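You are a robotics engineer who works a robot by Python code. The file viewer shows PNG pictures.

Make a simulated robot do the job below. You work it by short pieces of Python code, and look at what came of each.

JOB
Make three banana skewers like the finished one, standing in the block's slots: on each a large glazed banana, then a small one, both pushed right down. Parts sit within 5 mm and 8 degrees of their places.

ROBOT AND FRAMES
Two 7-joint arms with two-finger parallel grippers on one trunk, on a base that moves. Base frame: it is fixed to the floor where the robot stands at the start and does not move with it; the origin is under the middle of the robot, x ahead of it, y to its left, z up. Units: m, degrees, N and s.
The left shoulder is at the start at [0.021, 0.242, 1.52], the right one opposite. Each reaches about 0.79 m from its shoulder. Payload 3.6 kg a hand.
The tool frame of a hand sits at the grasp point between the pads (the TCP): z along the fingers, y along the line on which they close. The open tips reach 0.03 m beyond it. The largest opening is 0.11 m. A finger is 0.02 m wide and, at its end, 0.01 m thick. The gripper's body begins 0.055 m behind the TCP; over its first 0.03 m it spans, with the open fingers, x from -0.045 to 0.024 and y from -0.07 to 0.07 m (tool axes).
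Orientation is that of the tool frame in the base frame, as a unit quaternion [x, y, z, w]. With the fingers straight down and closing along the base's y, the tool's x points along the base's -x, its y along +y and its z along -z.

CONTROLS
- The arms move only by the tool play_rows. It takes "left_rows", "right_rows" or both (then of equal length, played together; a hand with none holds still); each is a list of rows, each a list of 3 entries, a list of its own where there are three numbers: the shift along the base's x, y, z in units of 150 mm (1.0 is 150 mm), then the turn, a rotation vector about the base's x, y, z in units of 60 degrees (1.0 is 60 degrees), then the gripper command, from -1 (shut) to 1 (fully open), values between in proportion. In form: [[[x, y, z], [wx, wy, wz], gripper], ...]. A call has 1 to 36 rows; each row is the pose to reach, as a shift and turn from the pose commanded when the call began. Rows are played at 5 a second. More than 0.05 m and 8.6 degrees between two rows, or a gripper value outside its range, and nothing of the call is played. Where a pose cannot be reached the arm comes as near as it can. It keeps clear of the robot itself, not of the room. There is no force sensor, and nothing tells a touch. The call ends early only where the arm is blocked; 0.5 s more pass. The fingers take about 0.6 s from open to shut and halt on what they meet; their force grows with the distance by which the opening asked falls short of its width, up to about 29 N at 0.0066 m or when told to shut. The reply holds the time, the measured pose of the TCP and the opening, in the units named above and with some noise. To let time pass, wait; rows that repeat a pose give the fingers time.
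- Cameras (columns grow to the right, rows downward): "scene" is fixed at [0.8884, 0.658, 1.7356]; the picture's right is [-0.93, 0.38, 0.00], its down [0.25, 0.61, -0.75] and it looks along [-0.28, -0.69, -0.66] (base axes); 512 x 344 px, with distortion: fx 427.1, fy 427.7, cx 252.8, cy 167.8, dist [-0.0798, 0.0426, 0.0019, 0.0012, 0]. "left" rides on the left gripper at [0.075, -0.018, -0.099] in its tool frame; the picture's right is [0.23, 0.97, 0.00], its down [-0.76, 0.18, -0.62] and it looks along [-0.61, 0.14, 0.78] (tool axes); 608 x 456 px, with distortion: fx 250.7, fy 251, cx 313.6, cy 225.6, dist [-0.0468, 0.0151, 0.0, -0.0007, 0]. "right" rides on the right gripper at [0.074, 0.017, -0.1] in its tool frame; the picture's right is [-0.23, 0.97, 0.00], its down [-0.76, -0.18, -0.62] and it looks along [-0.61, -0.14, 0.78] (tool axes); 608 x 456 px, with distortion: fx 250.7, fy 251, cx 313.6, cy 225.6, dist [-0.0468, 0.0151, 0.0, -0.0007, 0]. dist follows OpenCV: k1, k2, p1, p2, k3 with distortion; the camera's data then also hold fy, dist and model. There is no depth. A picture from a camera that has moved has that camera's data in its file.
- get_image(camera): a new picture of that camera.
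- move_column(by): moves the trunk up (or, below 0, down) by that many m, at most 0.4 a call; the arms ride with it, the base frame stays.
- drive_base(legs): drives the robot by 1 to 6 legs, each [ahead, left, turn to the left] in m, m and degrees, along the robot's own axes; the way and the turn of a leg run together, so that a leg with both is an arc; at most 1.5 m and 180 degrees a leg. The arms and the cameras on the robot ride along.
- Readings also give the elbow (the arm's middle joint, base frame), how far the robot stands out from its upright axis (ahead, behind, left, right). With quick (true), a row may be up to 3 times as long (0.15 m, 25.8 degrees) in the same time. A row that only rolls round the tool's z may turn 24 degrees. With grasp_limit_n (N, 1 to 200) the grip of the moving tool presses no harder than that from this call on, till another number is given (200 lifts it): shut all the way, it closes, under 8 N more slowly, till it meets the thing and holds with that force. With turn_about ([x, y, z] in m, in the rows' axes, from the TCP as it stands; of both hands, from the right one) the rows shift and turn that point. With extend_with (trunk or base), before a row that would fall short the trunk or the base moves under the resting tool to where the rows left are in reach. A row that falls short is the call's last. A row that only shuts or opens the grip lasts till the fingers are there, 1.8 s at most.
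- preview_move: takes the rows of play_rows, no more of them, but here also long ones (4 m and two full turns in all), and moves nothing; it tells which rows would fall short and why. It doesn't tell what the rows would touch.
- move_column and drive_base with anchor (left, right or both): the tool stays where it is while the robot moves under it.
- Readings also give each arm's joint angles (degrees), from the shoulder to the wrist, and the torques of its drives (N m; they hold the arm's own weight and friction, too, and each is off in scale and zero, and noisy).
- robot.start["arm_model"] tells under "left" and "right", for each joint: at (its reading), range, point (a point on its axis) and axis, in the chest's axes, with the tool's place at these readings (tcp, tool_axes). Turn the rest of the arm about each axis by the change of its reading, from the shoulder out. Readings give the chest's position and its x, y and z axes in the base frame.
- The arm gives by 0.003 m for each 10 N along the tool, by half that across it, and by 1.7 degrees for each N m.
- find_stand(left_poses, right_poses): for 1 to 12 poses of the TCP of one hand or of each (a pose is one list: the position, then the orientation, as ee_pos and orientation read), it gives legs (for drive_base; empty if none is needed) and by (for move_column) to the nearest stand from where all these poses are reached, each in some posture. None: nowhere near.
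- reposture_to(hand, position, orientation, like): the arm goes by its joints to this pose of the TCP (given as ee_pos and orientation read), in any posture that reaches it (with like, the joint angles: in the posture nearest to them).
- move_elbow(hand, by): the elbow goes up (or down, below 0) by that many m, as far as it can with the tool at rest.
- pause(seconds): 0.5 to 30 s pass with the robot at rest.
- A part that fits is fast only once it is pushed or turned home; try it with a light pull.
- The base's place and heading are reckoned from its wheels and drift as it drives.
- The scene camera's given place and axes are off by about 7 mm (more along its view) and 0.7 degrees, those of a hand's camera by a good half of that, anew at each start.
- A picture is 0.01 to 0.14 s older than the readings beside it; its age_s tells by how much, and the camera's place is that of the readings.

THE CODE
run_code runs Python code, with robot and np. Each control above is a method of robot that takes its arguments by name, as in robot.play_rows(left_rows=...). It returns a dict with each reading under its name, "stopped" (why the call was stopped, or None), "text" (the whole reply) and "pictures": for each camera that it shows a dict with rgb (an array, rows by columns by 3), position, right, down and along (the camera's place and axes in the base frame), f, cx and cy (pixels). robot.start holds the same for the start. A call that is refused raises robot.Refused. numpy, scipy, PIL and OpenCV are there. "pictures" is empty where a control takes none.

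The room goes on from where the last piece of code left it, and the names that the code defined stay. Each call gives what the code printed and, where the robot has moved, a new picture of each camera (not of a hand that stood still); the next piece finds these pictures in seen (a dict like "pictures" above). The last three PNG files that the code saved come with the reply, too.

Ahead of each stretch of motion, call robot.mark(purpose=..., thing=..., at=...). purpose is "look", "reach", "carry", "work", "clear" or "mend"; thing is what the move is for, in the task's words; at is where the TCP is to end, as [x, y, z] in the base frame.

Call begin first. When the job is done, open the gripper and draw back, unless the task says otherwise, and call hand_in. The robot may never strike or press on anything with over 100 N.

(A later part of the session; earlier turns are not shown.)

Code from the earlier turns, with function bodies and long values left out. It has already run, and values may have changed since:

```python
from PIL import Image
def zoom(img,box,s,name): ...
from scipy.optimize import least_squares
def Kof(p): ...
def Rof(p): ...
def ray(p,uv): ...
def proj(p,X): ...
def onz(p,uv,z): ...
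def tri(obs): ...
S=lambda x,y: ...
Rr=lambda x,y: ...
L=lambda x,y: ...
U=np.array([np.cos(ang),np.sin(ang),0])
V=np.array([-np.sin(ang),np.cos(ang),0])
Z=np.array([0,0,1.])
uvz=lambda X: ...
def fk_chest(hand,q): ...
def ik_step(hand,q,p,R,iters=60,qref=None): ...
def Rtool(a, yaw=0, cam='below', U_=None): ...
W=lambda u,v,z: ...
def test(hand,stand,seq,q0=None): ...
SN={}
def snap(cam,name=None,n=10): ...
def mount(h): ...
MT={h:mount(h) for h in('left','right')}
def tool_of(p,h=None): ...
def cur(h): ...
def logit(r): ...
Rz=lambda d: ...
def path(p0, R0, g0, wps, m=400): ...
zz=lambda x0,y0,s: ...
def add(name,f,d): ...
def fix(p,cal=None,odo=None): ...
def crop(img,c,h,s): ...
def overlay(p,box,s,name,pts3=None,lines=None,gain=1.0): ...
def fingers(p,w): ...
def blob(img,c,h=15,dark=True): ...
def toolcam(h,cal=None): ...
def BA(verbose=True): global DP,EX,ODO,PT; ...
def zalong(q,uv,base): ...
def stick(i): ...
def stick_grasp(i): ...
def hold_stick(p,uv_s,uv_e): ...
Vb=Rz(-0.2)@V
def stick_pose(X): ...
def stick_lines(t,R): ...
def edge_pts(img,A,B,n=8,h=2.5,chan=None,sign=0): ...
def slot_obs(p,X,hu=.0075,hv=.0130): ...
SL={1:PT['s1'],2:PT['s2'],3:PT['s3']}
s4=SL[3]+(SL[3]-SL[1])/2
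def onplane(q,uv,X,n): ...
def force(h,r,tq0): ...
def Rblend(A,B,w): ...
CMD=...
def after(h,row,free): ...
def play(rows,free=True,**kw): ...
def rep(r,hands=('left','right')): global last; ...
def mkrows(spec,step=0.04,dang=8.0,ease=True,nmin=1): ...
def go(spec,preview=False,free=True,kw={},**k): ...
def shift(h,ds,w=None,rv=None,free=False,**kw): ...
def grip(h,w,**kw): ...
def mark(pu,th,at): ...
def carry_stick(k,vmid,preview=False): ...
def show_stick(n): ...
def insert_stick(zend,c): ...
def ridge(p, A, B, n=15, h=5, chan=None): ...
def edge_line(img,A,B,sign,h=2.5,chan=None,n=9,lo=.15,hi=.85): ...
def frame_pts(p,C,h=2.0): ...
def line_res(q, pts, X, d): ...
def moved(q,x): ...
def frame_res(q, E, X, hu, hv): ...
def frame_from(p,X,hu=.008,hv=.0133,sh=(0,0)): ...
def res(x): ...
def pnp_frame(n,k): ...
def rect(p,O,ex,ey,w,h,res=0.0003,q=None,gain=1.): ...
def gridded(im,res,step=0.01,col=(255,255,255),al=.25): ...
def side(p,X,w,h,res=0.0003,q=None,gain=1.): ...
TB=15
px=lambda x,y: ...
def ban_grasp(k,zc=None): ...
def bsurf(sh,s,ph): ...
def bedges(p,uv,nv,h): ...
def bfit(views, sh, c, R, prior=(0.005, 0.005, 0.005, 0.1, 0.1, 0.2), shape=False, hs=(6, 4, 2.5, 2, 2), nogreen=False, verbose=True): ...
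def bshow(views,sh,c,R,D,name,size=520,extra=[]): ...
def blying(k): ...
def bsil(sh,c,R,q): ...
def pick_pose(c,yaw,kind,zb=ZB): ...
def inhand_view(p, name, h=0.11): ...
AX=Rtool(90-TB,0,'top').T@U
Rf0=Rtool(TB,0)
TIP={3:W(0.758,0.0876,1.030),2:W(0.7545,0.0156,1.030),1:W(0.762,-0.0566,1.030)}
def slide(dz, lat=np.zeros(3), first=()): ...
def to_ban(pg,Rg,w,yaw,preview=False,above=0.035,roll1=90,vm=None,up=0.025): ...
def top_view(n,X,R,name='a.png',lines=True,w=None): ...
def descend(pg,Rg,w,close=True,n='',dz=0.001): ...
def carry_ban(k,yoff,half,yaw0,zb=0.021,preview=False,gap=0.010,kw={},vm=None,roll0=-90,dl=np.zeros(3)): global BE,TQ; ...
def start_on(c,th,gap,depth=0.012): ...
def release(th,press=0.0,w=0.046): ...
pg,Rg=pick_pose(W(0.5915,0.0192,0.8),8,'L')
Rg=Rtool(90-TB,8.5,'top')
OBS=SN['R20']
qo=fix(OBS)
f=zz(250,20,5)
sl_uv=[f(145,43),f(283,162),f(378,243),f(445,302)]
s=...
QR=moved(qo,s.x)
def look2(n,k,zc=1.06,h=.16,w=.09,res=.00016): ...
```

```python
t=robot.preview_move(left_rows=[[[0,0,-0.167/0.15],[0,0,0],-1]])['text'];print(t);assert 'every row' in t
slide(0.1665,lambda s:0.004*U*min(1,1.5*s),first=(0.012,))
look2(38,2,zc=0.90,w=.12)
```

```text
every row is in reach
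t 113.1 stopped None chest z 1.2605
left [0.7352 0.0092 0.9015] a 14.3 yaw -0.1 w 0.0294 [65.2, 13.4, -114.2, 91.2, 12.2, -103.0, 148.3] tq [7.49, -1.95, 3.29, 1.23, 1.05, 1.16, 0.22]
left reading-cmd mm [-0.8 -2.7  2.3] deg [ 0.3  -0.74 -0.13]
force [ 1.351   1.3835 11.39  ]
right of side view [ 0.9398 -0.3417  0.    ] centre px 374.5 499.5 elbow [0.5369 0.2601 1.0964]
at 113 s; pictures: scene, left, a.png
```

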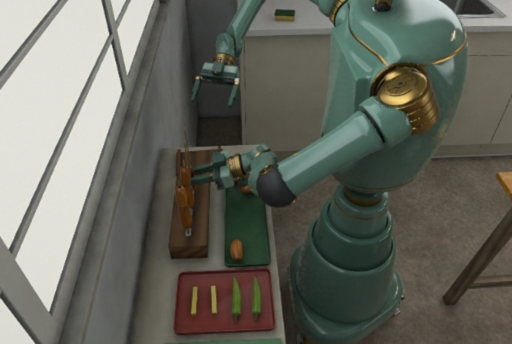

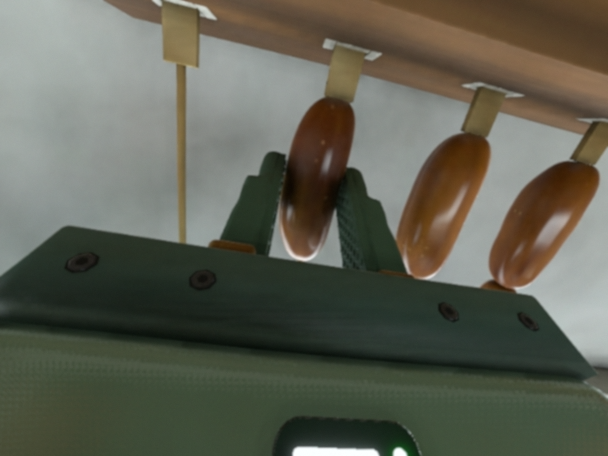

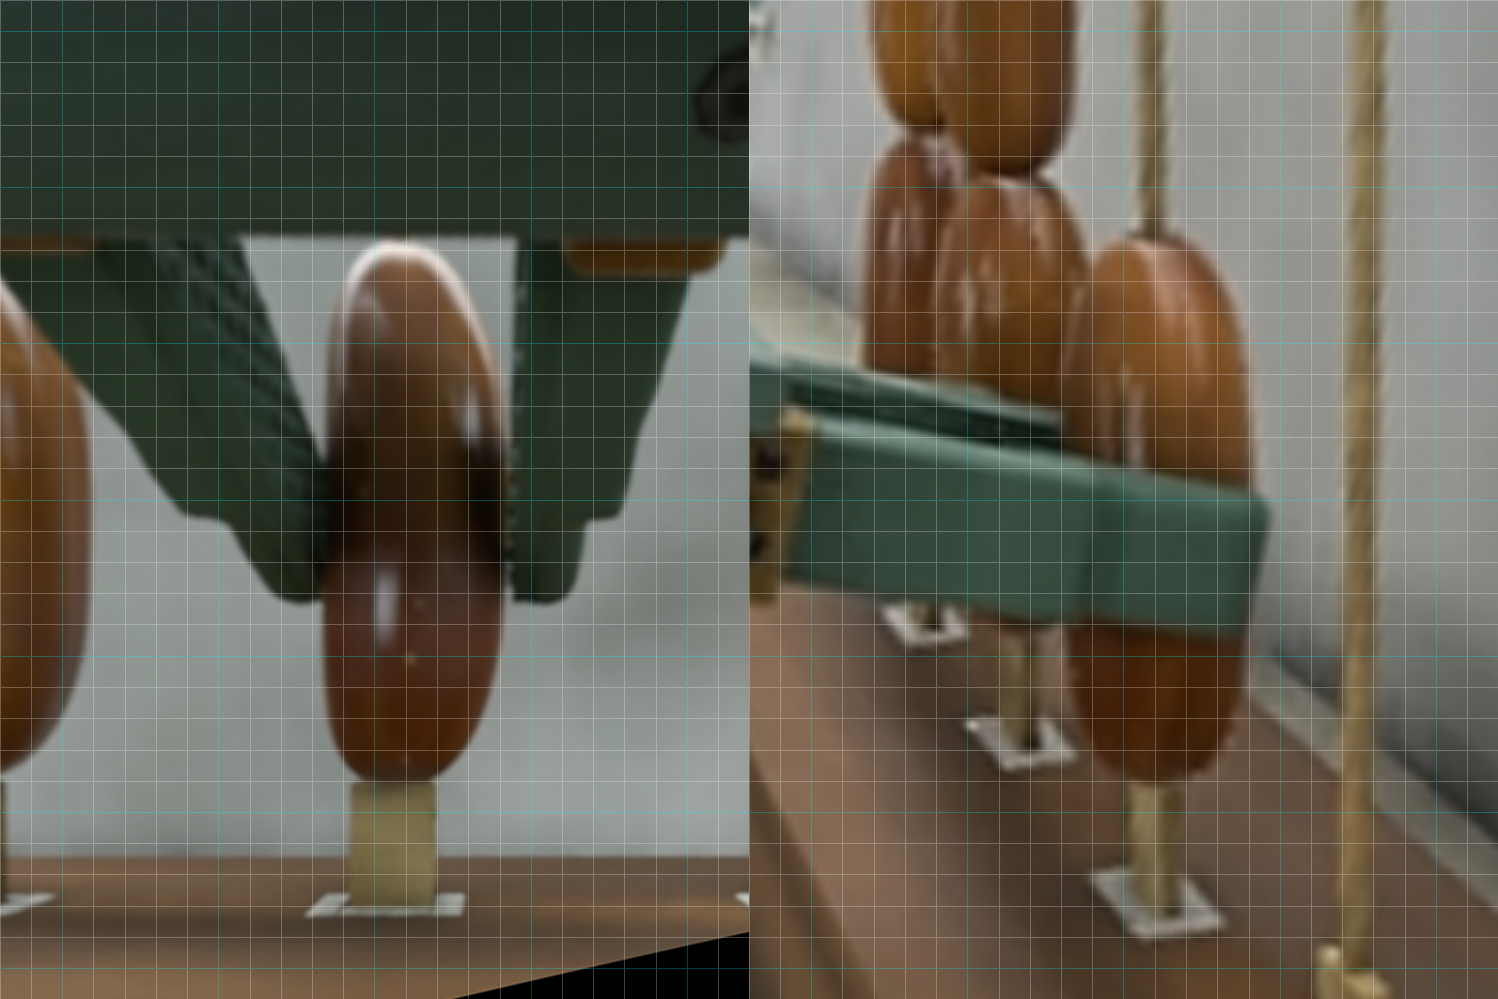

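```python
release('large banana',w=0.048)
pg,Rg=pick_pose(W(0.6287,0.1995,0.7985),90,'S',0.0235);print(uvz(pg))
p0,R0=CMD['left'][:2]
spec={'left':[(p0-0.05*U+0.025*Z,R0,0.048),(W(0.645,0.10,0.925),Rblend(R0,Rg,0.5),0.044),(pg+0.035*Z,Rg,0.04)]}
for p,R in go(spec,preview=True)['left']: print(uvz(p),uvz(p+R@MT['left'][0]),uvz(p-.19*R[:,2]),[np.round(uvz(p+R@[0,s*.07,-.055]),3) for s in(1,-1)])
```

```text
t 113.9 stopped None chest z 1.26
left [0.7361 0.0103 0.9042] a 15.1 yaw -0.2 w 0.0481 [65.4, 13.9, -113.7, 92.2, 12.8, -102.8, 147.7] tq [11.99, -1.29, 6.32, 1.48, -0.75, -0.65, 0.06]
left reading-cmd mm [ 0.1 -1.6 -0. ] deg [ 0.04  0.09 -0.2 ]
[0.6315 0.1934 0.8212]
19 rows every row is in reach
[0.716  0.0105 0.9146] [ 0.6004 -0.0067  0.8685] [0.5325 0.0106 0.9638] [array([0.663, 0.081, 0.929]), array([ 0.663, -0.059,  0.929])]
[0.6839 0.0149 0.9292] [ 0.5681 -0.002   0.8832] [0.5004 0.0153 0.9787] [array([0.631, 0.085, 0.944]), array([ 0.631, -0.055,  0.943])]
[0.6726 0.0337 0.9289] [0.553  0.0286 0.8908] [0.4937 0.0433 0.9921] [array([0.626, 0.106, 0.952]), array([ 0.615, -0.033,  0.942])]
[0.667  0.0448 0.9285] [0.5448 0.0514 0.8996] [0.4944 0.0624 1.0061] [array([0.628, 0.118, 0.961]), array([ 0.606, -0.019,  0.941])]
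[0.6625 0.0543 0.9281] [0.5395 0.072  0.9094] [0.498  0.0782 1.0201] [array([0.632, 0.128, 0.968]), array([ 0.598, -0.005,  0.941])]
[0.6587 0.0632 0.9276] [0.5364 0.0912 0.92  ] [0.5037 0.0917 1.0337] [array([0.637, 0.135, 0.975]), array([0.59 , 0.008, 0.941])]
[0.6552 0.0718 0.9271] [0.5353 0.1092 0.9312] [0.511  0.1031 1.0469] [array([0.643, 0.141, 0.982]), array([0.584, 0.021, 0.942])]
[0.6518 0.0806 0.9265] [0.5358 0.1261 0.9427] [0.5197 0.1128 1.0592] [array([0.649, 0.146, 0.987]), array([0.578, 0.034, 0.943])]
[0.6485 0.0899 0.9258] [0.5379 0.1423 0.9543] [0.5292 0.1211 1.0704] [array([0.655, 0.151, 0.991]), array([0.573, 0.047, 0.945])]
[0.6449 0.1003 0.925 ] [0.5411 0.1582 0.9658] [0.5393 0.1286 1.0804] [array([0.661, 0.155, 0.993]), array([0.568, 0.062, 0.947])]
[0.6415 0.1116 0.9226] [0.5458 0.1735 0.9755] [0.55   0.1353 1.0874] [array([0.667, 0.159, 0.993]), array([0.563, 0.077, 0.947])]
[0.6386 0.1231 0.9177] [0.5522 0.1874 0.9823] [0.5615 0.1403 1.0905] [array([0.673, 0.163, 0.989]), array([0.56 , 0.093, 0.946])]
[0.6362 0.1347 0.9107] [0.5601 0.1999 0.9864] [0.5735 0.1438 1.0898] [array([0.679, 0.167, 0.982]), array([0.558, 0.108, 0.943])]
[0.6344 0.1464 0.9019] [0.5693 0.2108 0.9879] [0.5858 0.146  1.0856] [array([0.684, 0.169, 0.972]), array([0.556, 0.123, 0.938])]
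[0.6331 0.1582 0.8917] [0.5796 0.2202 0.987 ] [0.598  0.1469 1.0781] [array([0.689, 0.172, 0.959]), array([0.556, 0.138, 0.932])]
[0.6321 0.17   0.8803] [0.5908 0.2281 0.9838] [0.61   0.1468 1.0676] [array([0.694, 0.174, 0.944]), array([0.557, 0.152, 0.925])]
[0.6316 0.182  0.8681] [0.6026 0.2346 0.9785] [0.6214 0.1458 1.0544] [array([0.698, 0.177, 0.927]), array([0.559, 0.166, 0.917])]
[0.6315 0.1898 0.86  ] [0.6105 0.2381 0.9741] [0.6284 0.1448 1.0446] [array([0.701, 0.178, 0.915]), array([0.561, 0.175, 0.912])]
[0.6315 0.1934 0.8562] [0.6142 0.2396 0.9718] [0.6315 0.1442 1.0397] [array([0.702, 0.179, 0.909]), array([0.562, 0.179, 0.909])]
at 114 s; pictures: scene, left
```

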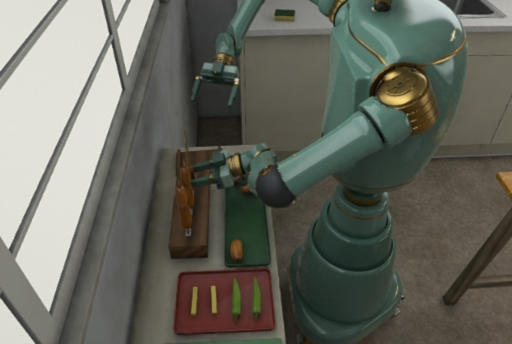

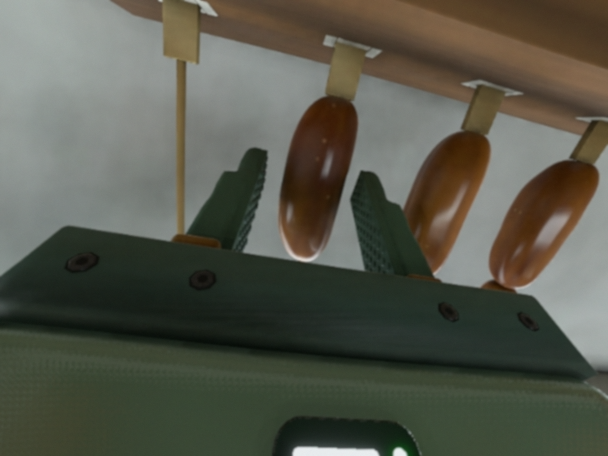

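```python
mark('reach','small banana',pg)
go(spec)
top_view(39,pg+Rg[:,2]*0.0235,Rg)
```

```text
t 118.2 stopped None chest z 1.2605
left [0.6315 0.194  0.8582] a 75.2 yaw 90.0 w 0.041 [89.1, 32.3, -124.3, 102.0, 94.5, -82.1, 11.0] tq [13.39, 0.51, 5.82, 0.06, -0.03, -0.33, 0.09]
left reading-cmd mm [-0.   0.6  2.1] deg [-0.16 -0.01  0.06]
at 118 s; pictures: scene, left, a.png
```

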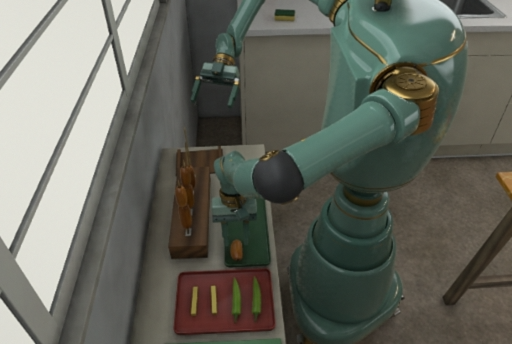

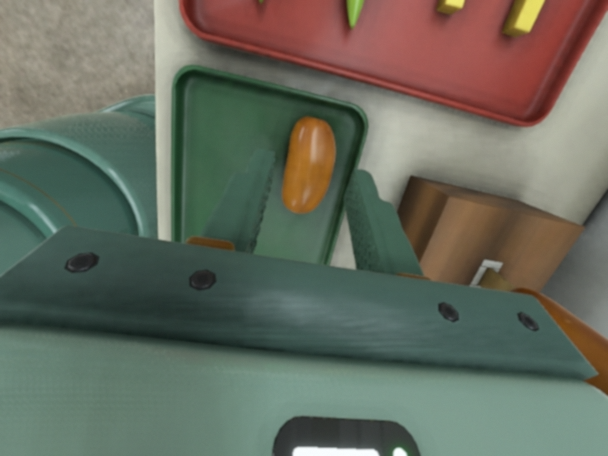

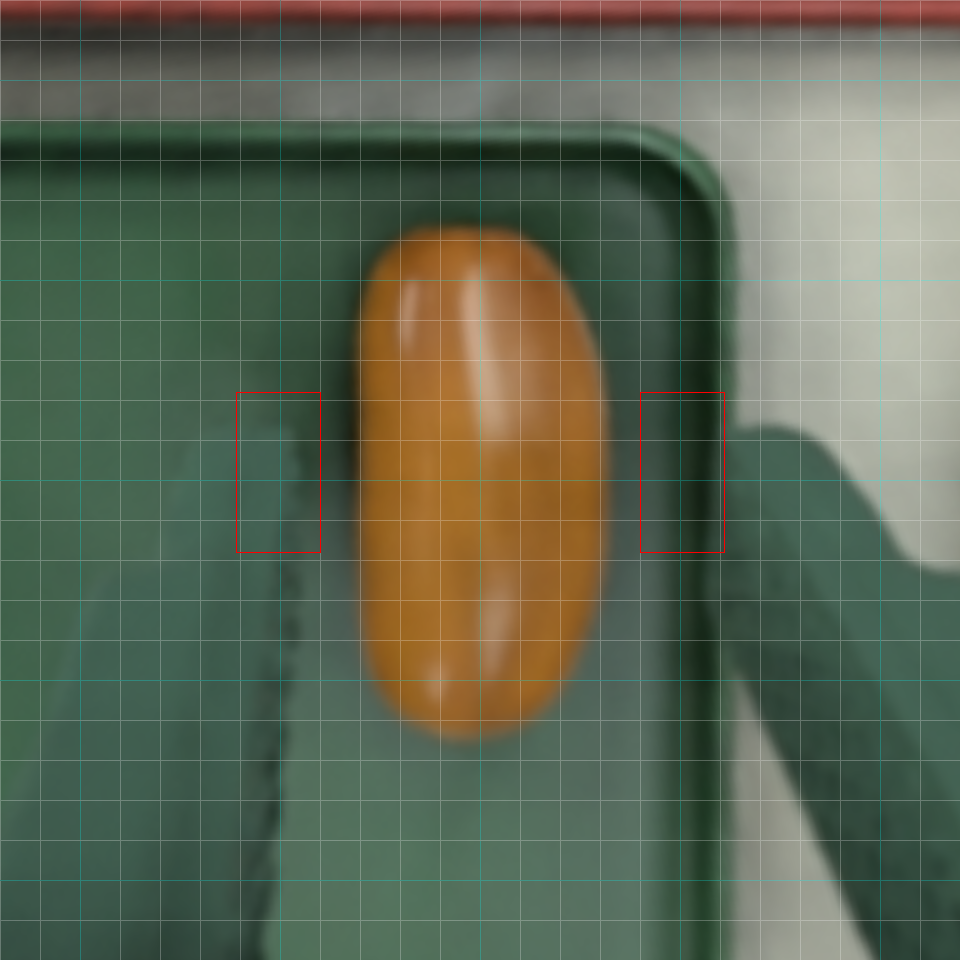

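```python
descend(pg+0.0003*U,Rg,0.0375,n=40)
p0,R0=CMD['left'][:2]
BE=np.array([0,-0.003,0.0232])+0.0315*AX;TIP[2]=W(0.756,0.0156,1.03);pf=TIP[2]+0.01*Z-Rf0@BE
spec={'left':[(p0+0.05*Z,R0,0),(W(0.635,0.115,1.02),Rblend(R0,Rf0,.45),0),(pf-0.025*U+0.012*Z+0.005*V,Rblend(R0,Rf0,.94),0),(pf,Rf0,0)]}
for p,R in go(spec,preview=True)['left']: print(uvz(p),uvz(p+R@BE),[np.round(uvz(p+R@[0,s*.07,-.055]),3) for s in(1,-1)])
```

```text
t 119.4 stopped None chest z 1.2605
left [0.6306 0.194  0.8235] a 75.0 yaw 91.0 w 0.0377 [84.3, 30.4, -124.3, 96.7, 91.1, -79.2, 9.3] tq [13.13, 0.06, 5.93, 0.39, -0.03, -0.23, 0.04]
left reading-cmd mm [-1.2  0.6  1.3] deg [-0.04  0.24  0.11]
t 120.2 stopped None chest z 1.2605
left [0.6311 0.1933 0.8224] a 75.1 yaw 90.1 w 0.0275 [84.0, 30.2, -124.2, 96.3, 91.1, -79.1, 9.1] tq [12.47, -0.65, 5.86, -0.31, 0.08, -0.23, 0.02]
left reading-cmd mm [-0.5 -0.3  1. ] deg [-0.07 -0.   -0.06]
19 rows every row is in reach
[0.6316 0.1935 0.8443] [0.6286 0.231  0.8219] [array([0.702, 0.179, 0.897]), array([0.562, 0.179, 0.897])]
[0.6316 0.1931 0.8825] [0.6285 0.2305 0.8599] [array([0.701, 0.179, 0.936]), array([0.561, 0.179, 0.935])]
[0.6309 0.1852 0.9191] [0.6271 0.2211 0.8943] [array([0.698, 0.178, 0.977]), array([0.559, 0.17 , 0.969])]
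[0.6302 0.1742 0.9438] [0.6257 0.2078 0.916 ] [array([0.693, 0.177, 1.007]), array([0.556, 0.157, 0.989])]
[0.6299 0.1632 0.9621] [0.6252 0.1942 0.9315] [array([0.687, 0.176, 1.029]), array([0.553, 0.143, 1.003])]
[0.6299 0.1522 0.9774] [0.6254 0.1803 0.9442] [array([0.681, 0.174, 1.047]), array([0.552, 0.129, 1.014])]
[0.6304 0.1411 0.9911] [0.6265 0.1662 0.9555] [array([0.674, 0.172, 1.063]), array([0.552, 0.115, 1.024])]
[0.6316 0.1299 1.0038] [0.6287 0.152  0.9661] [array([0.667, 0.169, 1.076]), array([0.553, 0.1  , 1.033])]
[0.6339 0.1185 1.0162] [0.6324 0.1375 0.9767] [array([0.66 , 0.166, 1.087]), array([0.556, 0.085, 1.041])]
[0.6381 0.1068 1.0289] [0.6383 0.1226 0.9881] [array([0.655, 0.161, 1.097]), array([0.561, 0.069, 1.051])]
[0.644  0.0946 1.0417] [0.6463 0.1073 0.9999] [array([0.651, 0.155, 1.107]), array([0.568, 0.052, 1.061])]
[0.6514 0.0821 1.054 ] [0.6562 0.0918 1.0116] [array([0.649, 0.147, 1.114]), array([0.578, 0.035, 1.071])]
[0.6604 0.0695 1.0653] [0.6677 0.0764 1.0227] [array([0.648, 0.139, 1.12 ]), array([0.589, 0.018, 1.08 ])]
[0.6706 0.0571 1.0751] [0.6808 0.0615 1.0327] [array([0.649, 0.129, 1.123]), array([0.602, 0.002, 1.089])]
[0.6822 0.0452 1.0827] [0.6953 0.0472 1.041 ] [array([0.652, 0.119, 1.123]), array([ 0.617, -0.014,  1.096])]
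[0.6948 0.034  1.0877] [0.7111 0.0339 1.0471] [array([0.656, 0.107, 1.12 ]), array([ 0.634, -0.029,  1.101])]
[0.7085 0.0237 1.0895] [0.7279 0.0219 1.0503] [array([0.662, 0.096, 1.113]), array([ 0.651, -0.043,  1.103])]
[0.7246 0.0198 1.0825] [0.746  0.0172 1.0444] [array([0.673, 0.091, 1.1  ]), array([ 0.67 , -0.049,  1.096])]
[0.7336 0.0186 1.0775] [0.756  0.0156 1.04  ] [array([0.68 , 0.089, 1.092]), array([ 0.68 , -0.051,  1.092])]
at 120 s; pictures: scene, left, a.png
```

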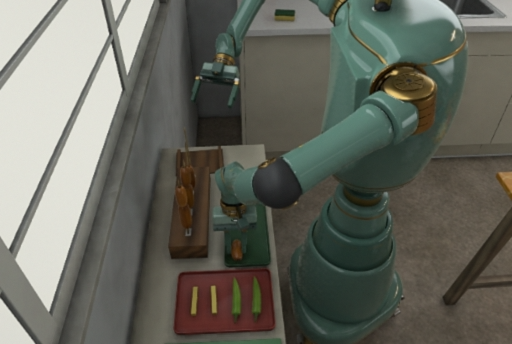

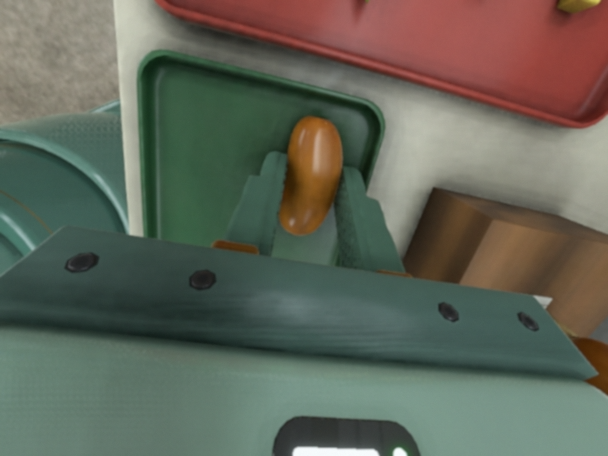

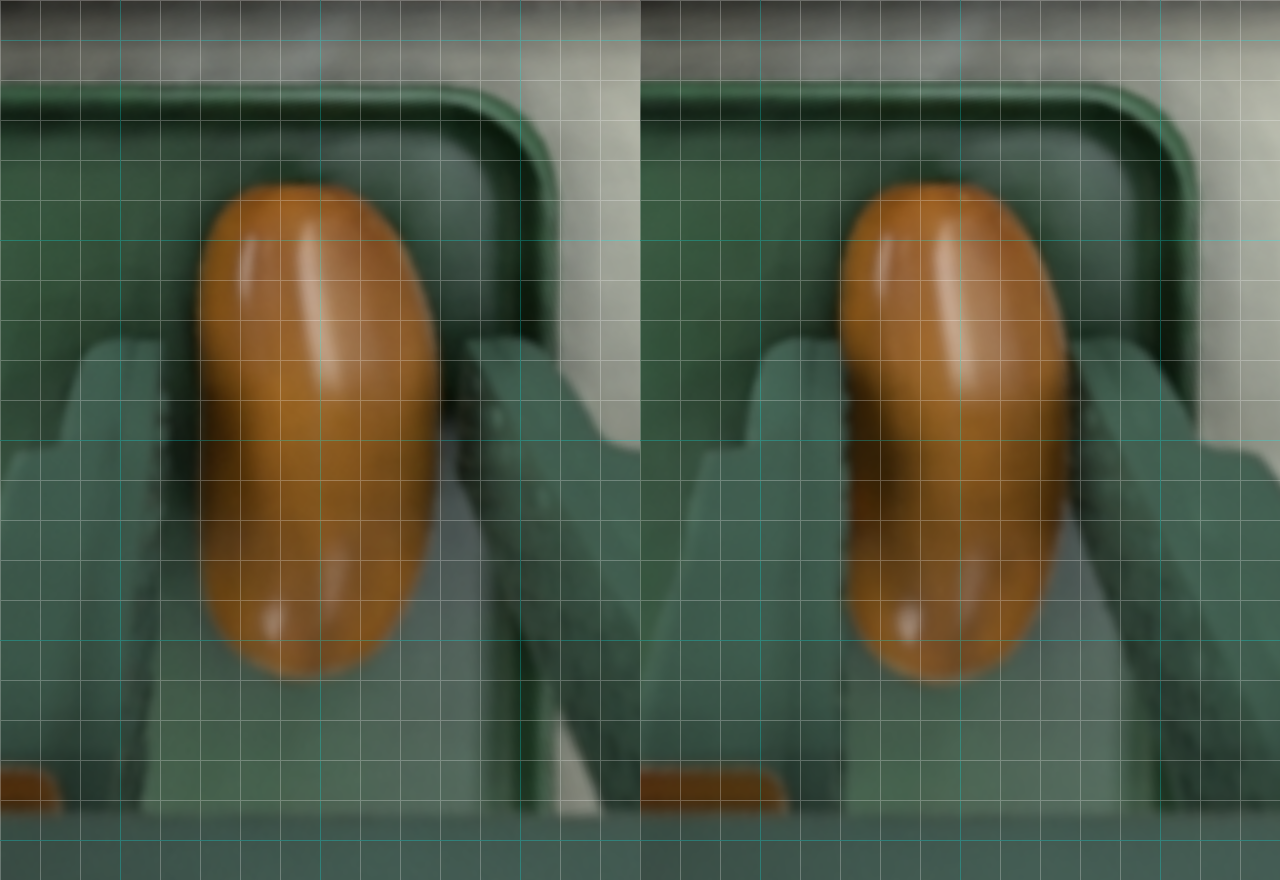

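```python
b=snap('right','R41',6);A,B=ridge(b,(328,160),(334.3,187),h=4);X=onplane(QR,B,SL[2],Vb);print('stick 2 near tip',uvz(X))
TIP[2]=W(uvz(X)[0],0.0156,1.03);pf=TIP[2]+0.01*Z-Rf0@BE-0.001*U
assert abs(uvz(X)[0]-.757)<.008
spec={'left':[(p0+0.05*Z,R0,0),(W(0.635,0.115,1.02),Rblend(R0,Rf0,.45),0),(pf-0.025*U+0.012*Z+0.005*V,Rblend(R0,Rf0,.94),0),(pf,Rf0,0)]}
mark('carry','small banana',pf);go(spec);TQ=last['left_joint torques']
look2(42,2)
```

```text
stick 2 near tip [0.7541 0.0156 1.0212]
t 124.5 stopped None chest z 1.2626
left [0.7321 0.017  1.0778] a 14.9 yaw -0.1 w 0.0262 [82.2, 20.9, -103.2, 117.4, 37.1, -118.3, 141.6] tq [13.23, -0.4, 7.76, 0.97, -0.85, -0.61, 0.03]
left reading-cmd mm [ 1.4 -1.6  0.3] deg [ 0.17 -0.06 -0.16]
right of side view [ 0.9389 -0.3443  0.    ] centre px 281.0 499.5 elbow [0.5674 0.2975 1.1888]
at 124 s; pictures: scene, left, a.png
```

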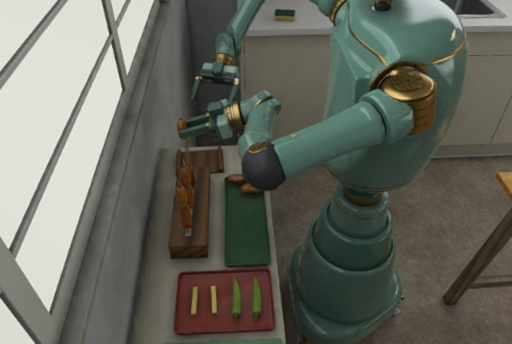

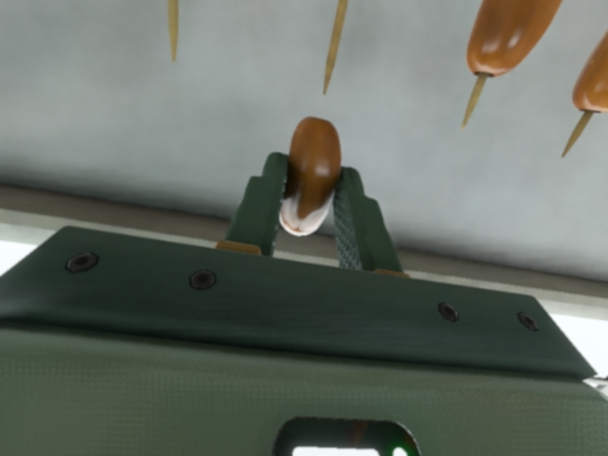

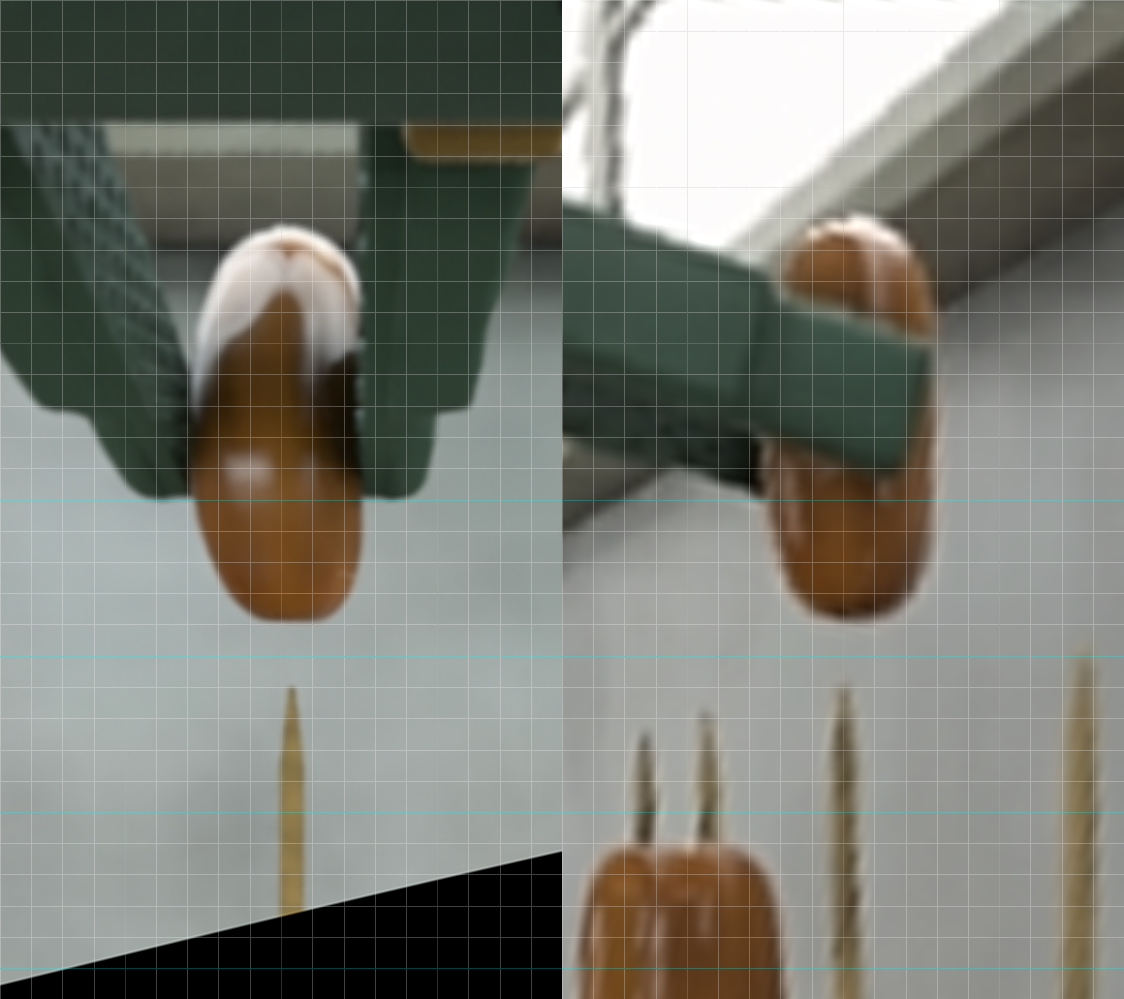

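```python
start_on(-0.002*U,'small banana',0.0109)
look2(43,2,zc=1.04)
```

```text
t 125.8 stopped None chest z 1.2606
left [0.7307 0.0184 1.0539] a 15.0 yaw -0.1 w 0.0262 [80.5, 20.5, -105.8, 115.8, 34.1, -117.4, 143.2] tq [12.6, -0.74, 7.25, 1.19, -0.84, -0.65, 0.03]
left reading-cmd mm [ 1.7  0.1 -0.8] deg [ 0.21  0.03 -0.13]
force [ 1.5062 -0.449  -0.2162]
right of side view [ 0.9389 -0.3443  0.    ] centre px 281.0 499.5 elbow [0.5621 0.2987 1.1746]
at 126 s; pictures: scene, left, a.png
```

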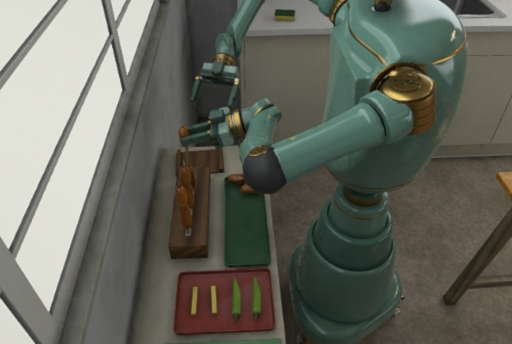

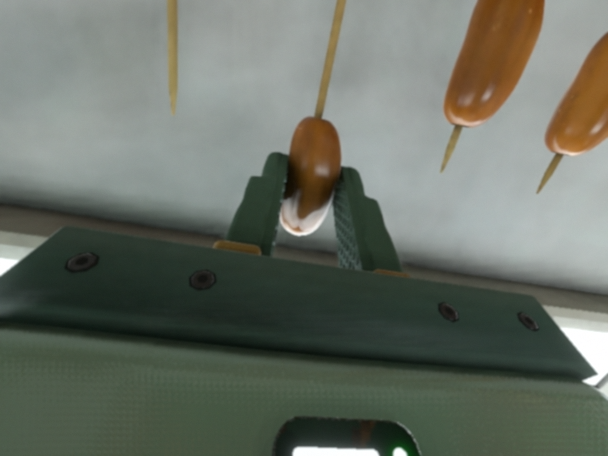

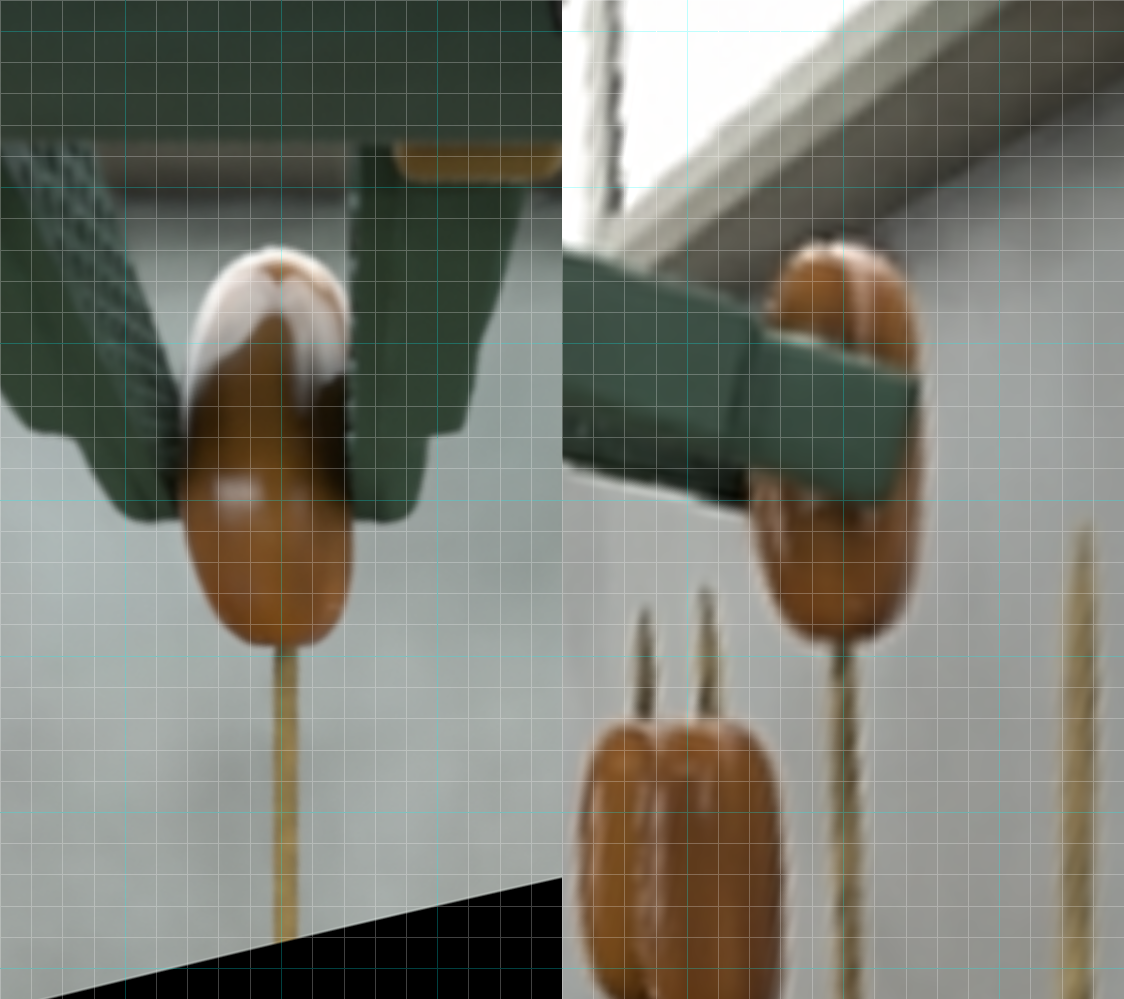

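```python
slide(0.082,0.0035*U,first=(0.012,))
look2(44,2,zc=0.94,w=.12,h=.22,res=.0002)
Image.fromarray(np.hstack([gridded(rect(SN[n],W(.60,-.06,z),-V,-U,.13,.15,.00025),.00025) for n,z in(('L1',.8),('L34',.8),('L34',.79),('R0',.79))])).save('b.png')
```

```text
t 127.6 stopped None chest z 1.2593
left [0.7325 0.0171 0.9776] a 13.8 yaw -0.1 w 0.0265 [75.3, 17.0, -113.9, 105.4, 23.8, -111.8, 149.0] tq [6.4, -0.46, 1.96, 0.82, 2.15, 1.48, 0.11]
left reading-cmd mm [-0.  -1.2  4.9] deg [ 0.16 -1.22 -0.13]
force [ 3.5162 -1.4281 14.1205]
right of side view [ 0.9389 -0.3443  0.    ] centre px 300.0 550.0 elbow [0.5596 0.281  1.1431]
at 128 s; pictures: scene, left, a.png
```

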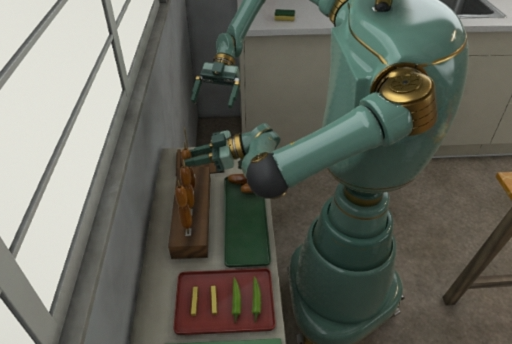

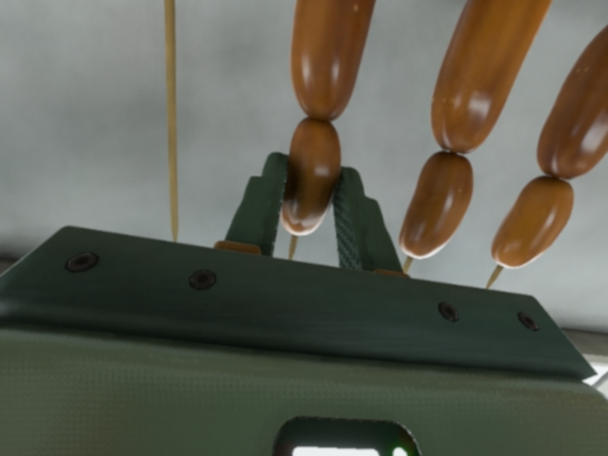

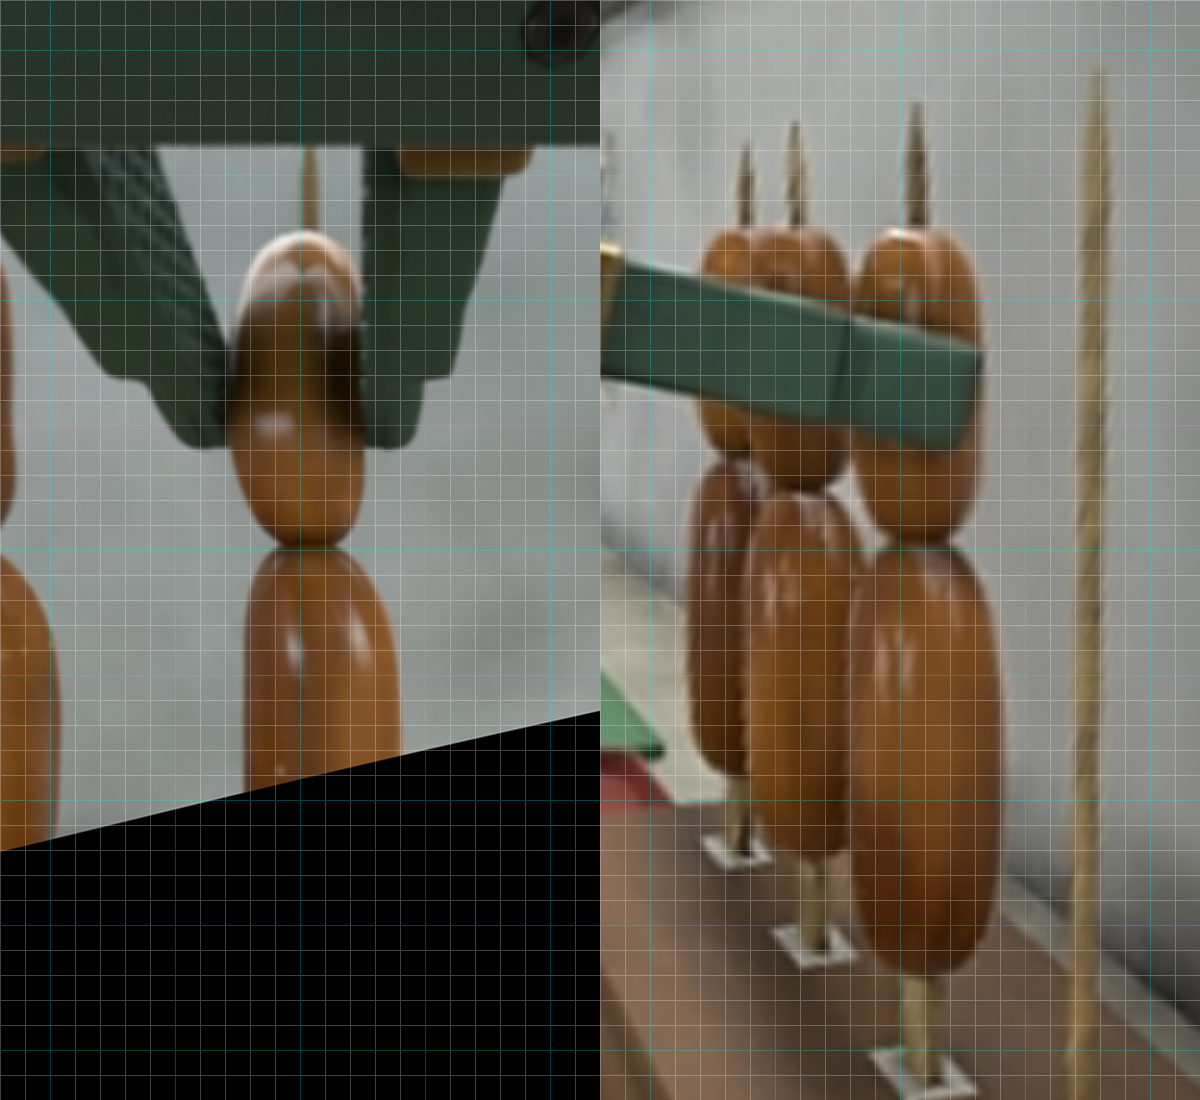

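View /workdir/runs/start0/b.png

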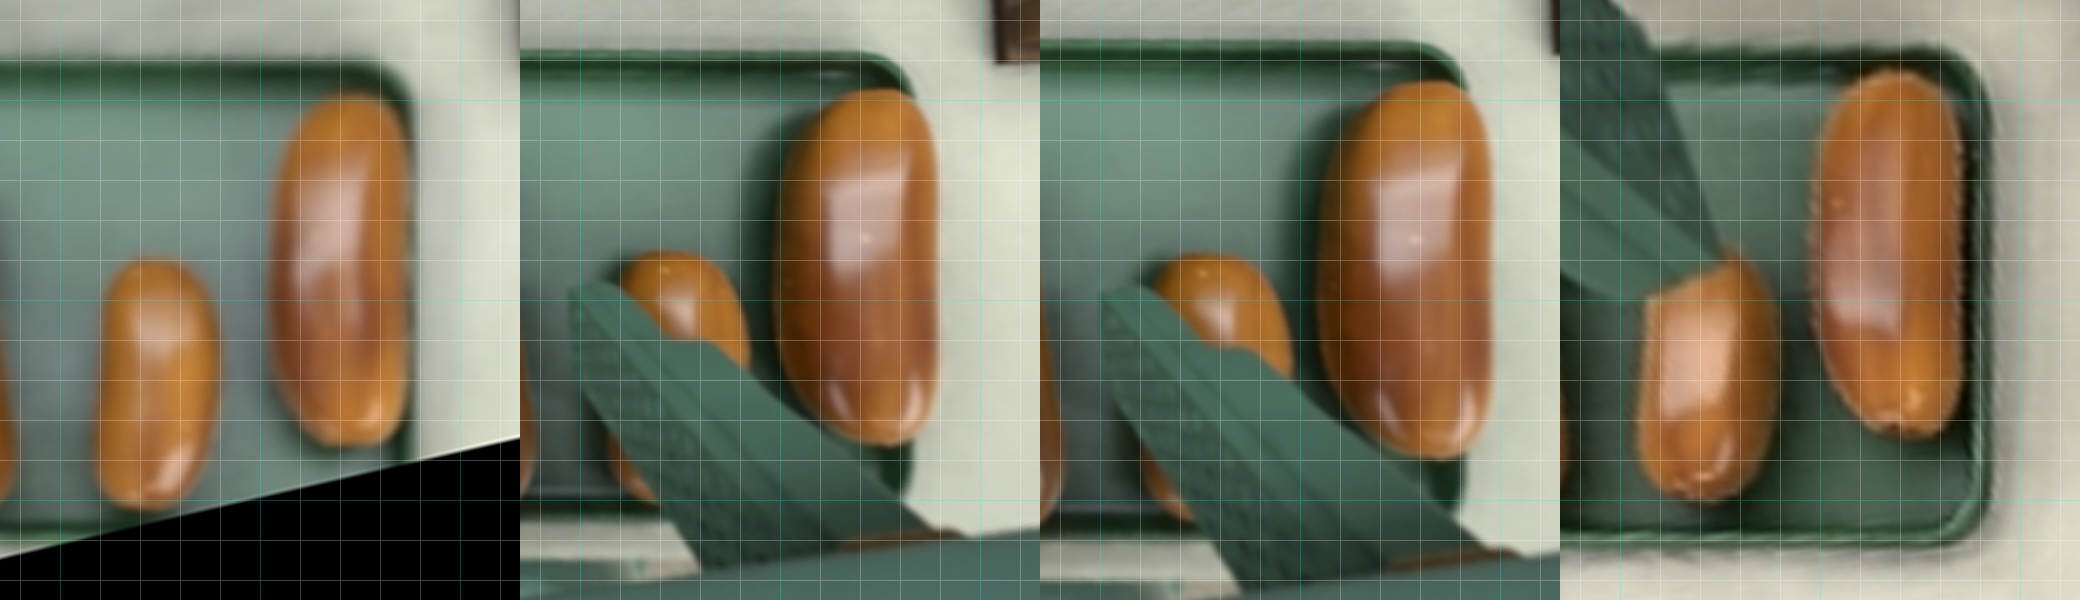

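```python
mark('clear','small banana',CMD['left'][0]-0.05*U+0.02*Z)
shift('left',[0.006*Z],0.044)
pg,Rg=pick_pose(W(0.612,-0.0838,0.8),-0.7,'L',0.0236);print(uvz(pg))
to_ban(pg,Rg,0.042,0,True,up=0.003,vm=-0.02)
to_ban(pg,Rg,0.042,0,up=0.003,vm=-0.02)
top_view(45,pg+Rg[:,2]*0.0236,Rg)
```

```text
t 128.4 stopped None chest z 1.2592
left [0.7326 0.0175 0.9797] a 15.3 yaw 0.1 w 0.0442 [75.4, 17.5, -113.0, 106.4, 25.4, -111.8, 148.3] tq [12.68, -0.6, 6.82, 1.37, -0.74, -0.71, 0.04]
left reading-cmd mm [ 0.1 -0.8  1. ] deg [-0.1   0.34  0.15]
[ 0.6059 -0.0799  0.8228]
27 rows every row is in reach
[0.7089 0.0188 0.9802] [0.5933 0.0016 0.934 ] [0.5254 0.0189 1.0294]
[0.6586 0.0086 0.9781] [0.5402 0.0034 0.9363] [0.4779 0.0087 1.0368]
[0.6485 0.0023 0.9719] [0.5274 0.0169 0.9417] [0.4737 0.0024 1.0461]
[ 0.6432 -0.0026  0.9655] [0.5229 0.0308 0.9515] [ 0.4755 -0.0025  1.0546]
[ 0.6396 -0.0072  0.9587] [0.5244 0.0429 0.9644] [ 0.4802 -0.0071  1.0621]
[ 0.6363 -0.0119  0.9515] [0.5312 0.0514 0.979 ] [ 0.4865 -0.0118  1.0684]
[ 0.6323 -0.0173  0.9436] [0.5421 0.0549 0.9931] [ 0.4932 -0.0173  1.0731]
[ 0.6264 -0.0243  0.9343] [0.5553 0.0519 1.0045] [ 0.4991 -0.0244  1.0753]
[ 0.6209 -0.0327  0.9233] [0.572  0.0425 1.0113] [ 0.5062 -0.0326  1.0748]
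[ 0.6162 -0.0421  0.9107] [0.5911 0.027  1.0127] [ 0.5151 -0.0419  1.0716]
[ 0.6123 -0.0523  0.8968] [0.611  0.006  1.0081] [ 0.5254 -0.0519  1.0658]
[ 0.6092 -0.0631  0.8818] [ 0.6297 -0.0196  0.9978] [ 0.5371 -0.0626  1.0576]
[ 0.6068 -0.0744  0.8657] [ 0.6459 -0.0486  0.9823] [ 0.5502 -0.0739  1.0471]
[ 0.6059 -0.0799  0.8578] [ 0.6523 -0.0632  0.9734] [ 0.5568 -0.0793  1.0413]
t 134.3 stopped None chest z 1.259
left [ 0.6063 -0.0794  0.8579] a 74.9 yaw -0.8 w 0.0422 [86.4, -4.6, -122.5, 92.0, 82.7, -74.3, -49.9] tq [12.86, -0.77, 6.78, -0.05, -0.2, -0.18, 0.09]
left reading-cmd mm [0.4 0.5 0.1] deg [-0.03 -0.05  0.07]
at 134 s; pictures: scene, left, a.png
```

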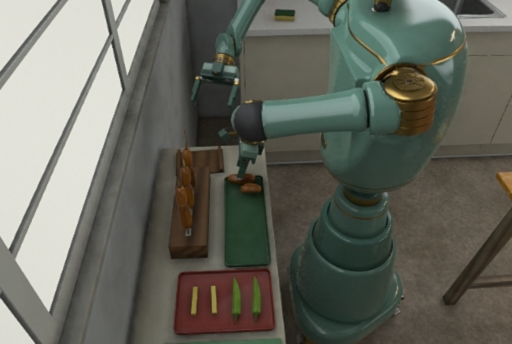

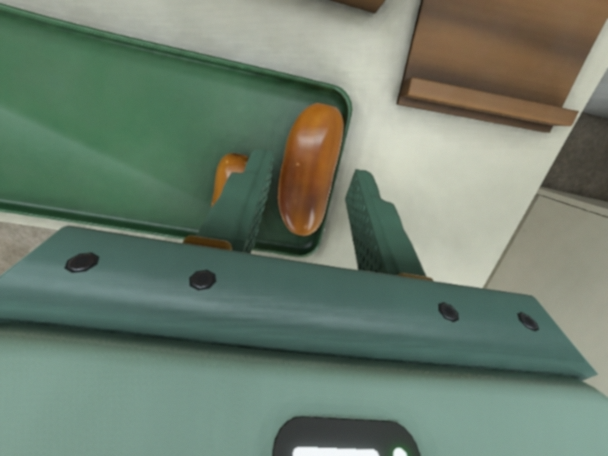

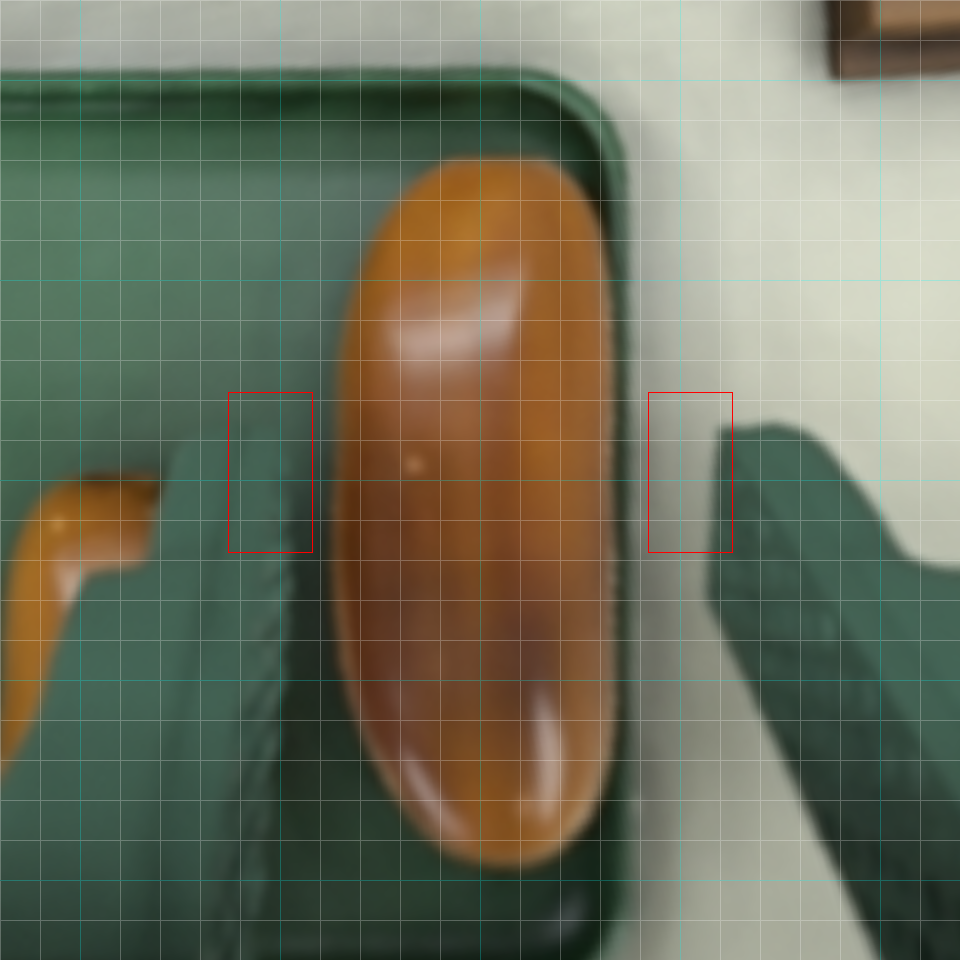

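```python
Rg=Rtool(90-TB,-0.2,'top')
descend(pg+0.0006*V,Rg,0.042,n=46,dz=0.0005)
print(uvz(np.array(last['left_elbow'])))
```

```text
t 135.7 stopped None chest z 1.259
left [ 0.6066 -0.0782  0.8233] a 75.0 yaw 0.0 w 0.0426 [81.5, -5.6, -124.2, 86.7, 79.0, -71.9, -51.3] tq [11.45, -1.06, 5.78, -0.47, -0.15, -0.18, 0.03]
left reading-cmd mm [ 0.7  1.1 -0. ] deg [ 0.03 -0.04  0.14]
t 136.9 stopped None chest z 1.259
left [ 0.6054 -0.0778  0.8227] a 75.1 yaw -0.6 w 0.031 [81.5, -5.4, -124.2, 86.8, 78.9, -71.7, -51.4] tq [11.76, -1.66, 6.01, -0.4, -0.16, -0.29, 0.05]
left reading-cmd mm [-0.7  1.3 -0.1] deg [-0.16  0.09  0.19]
[0.5681 0.1627 1.1691]
at 137 s; pictures: scene, left, a.png
```

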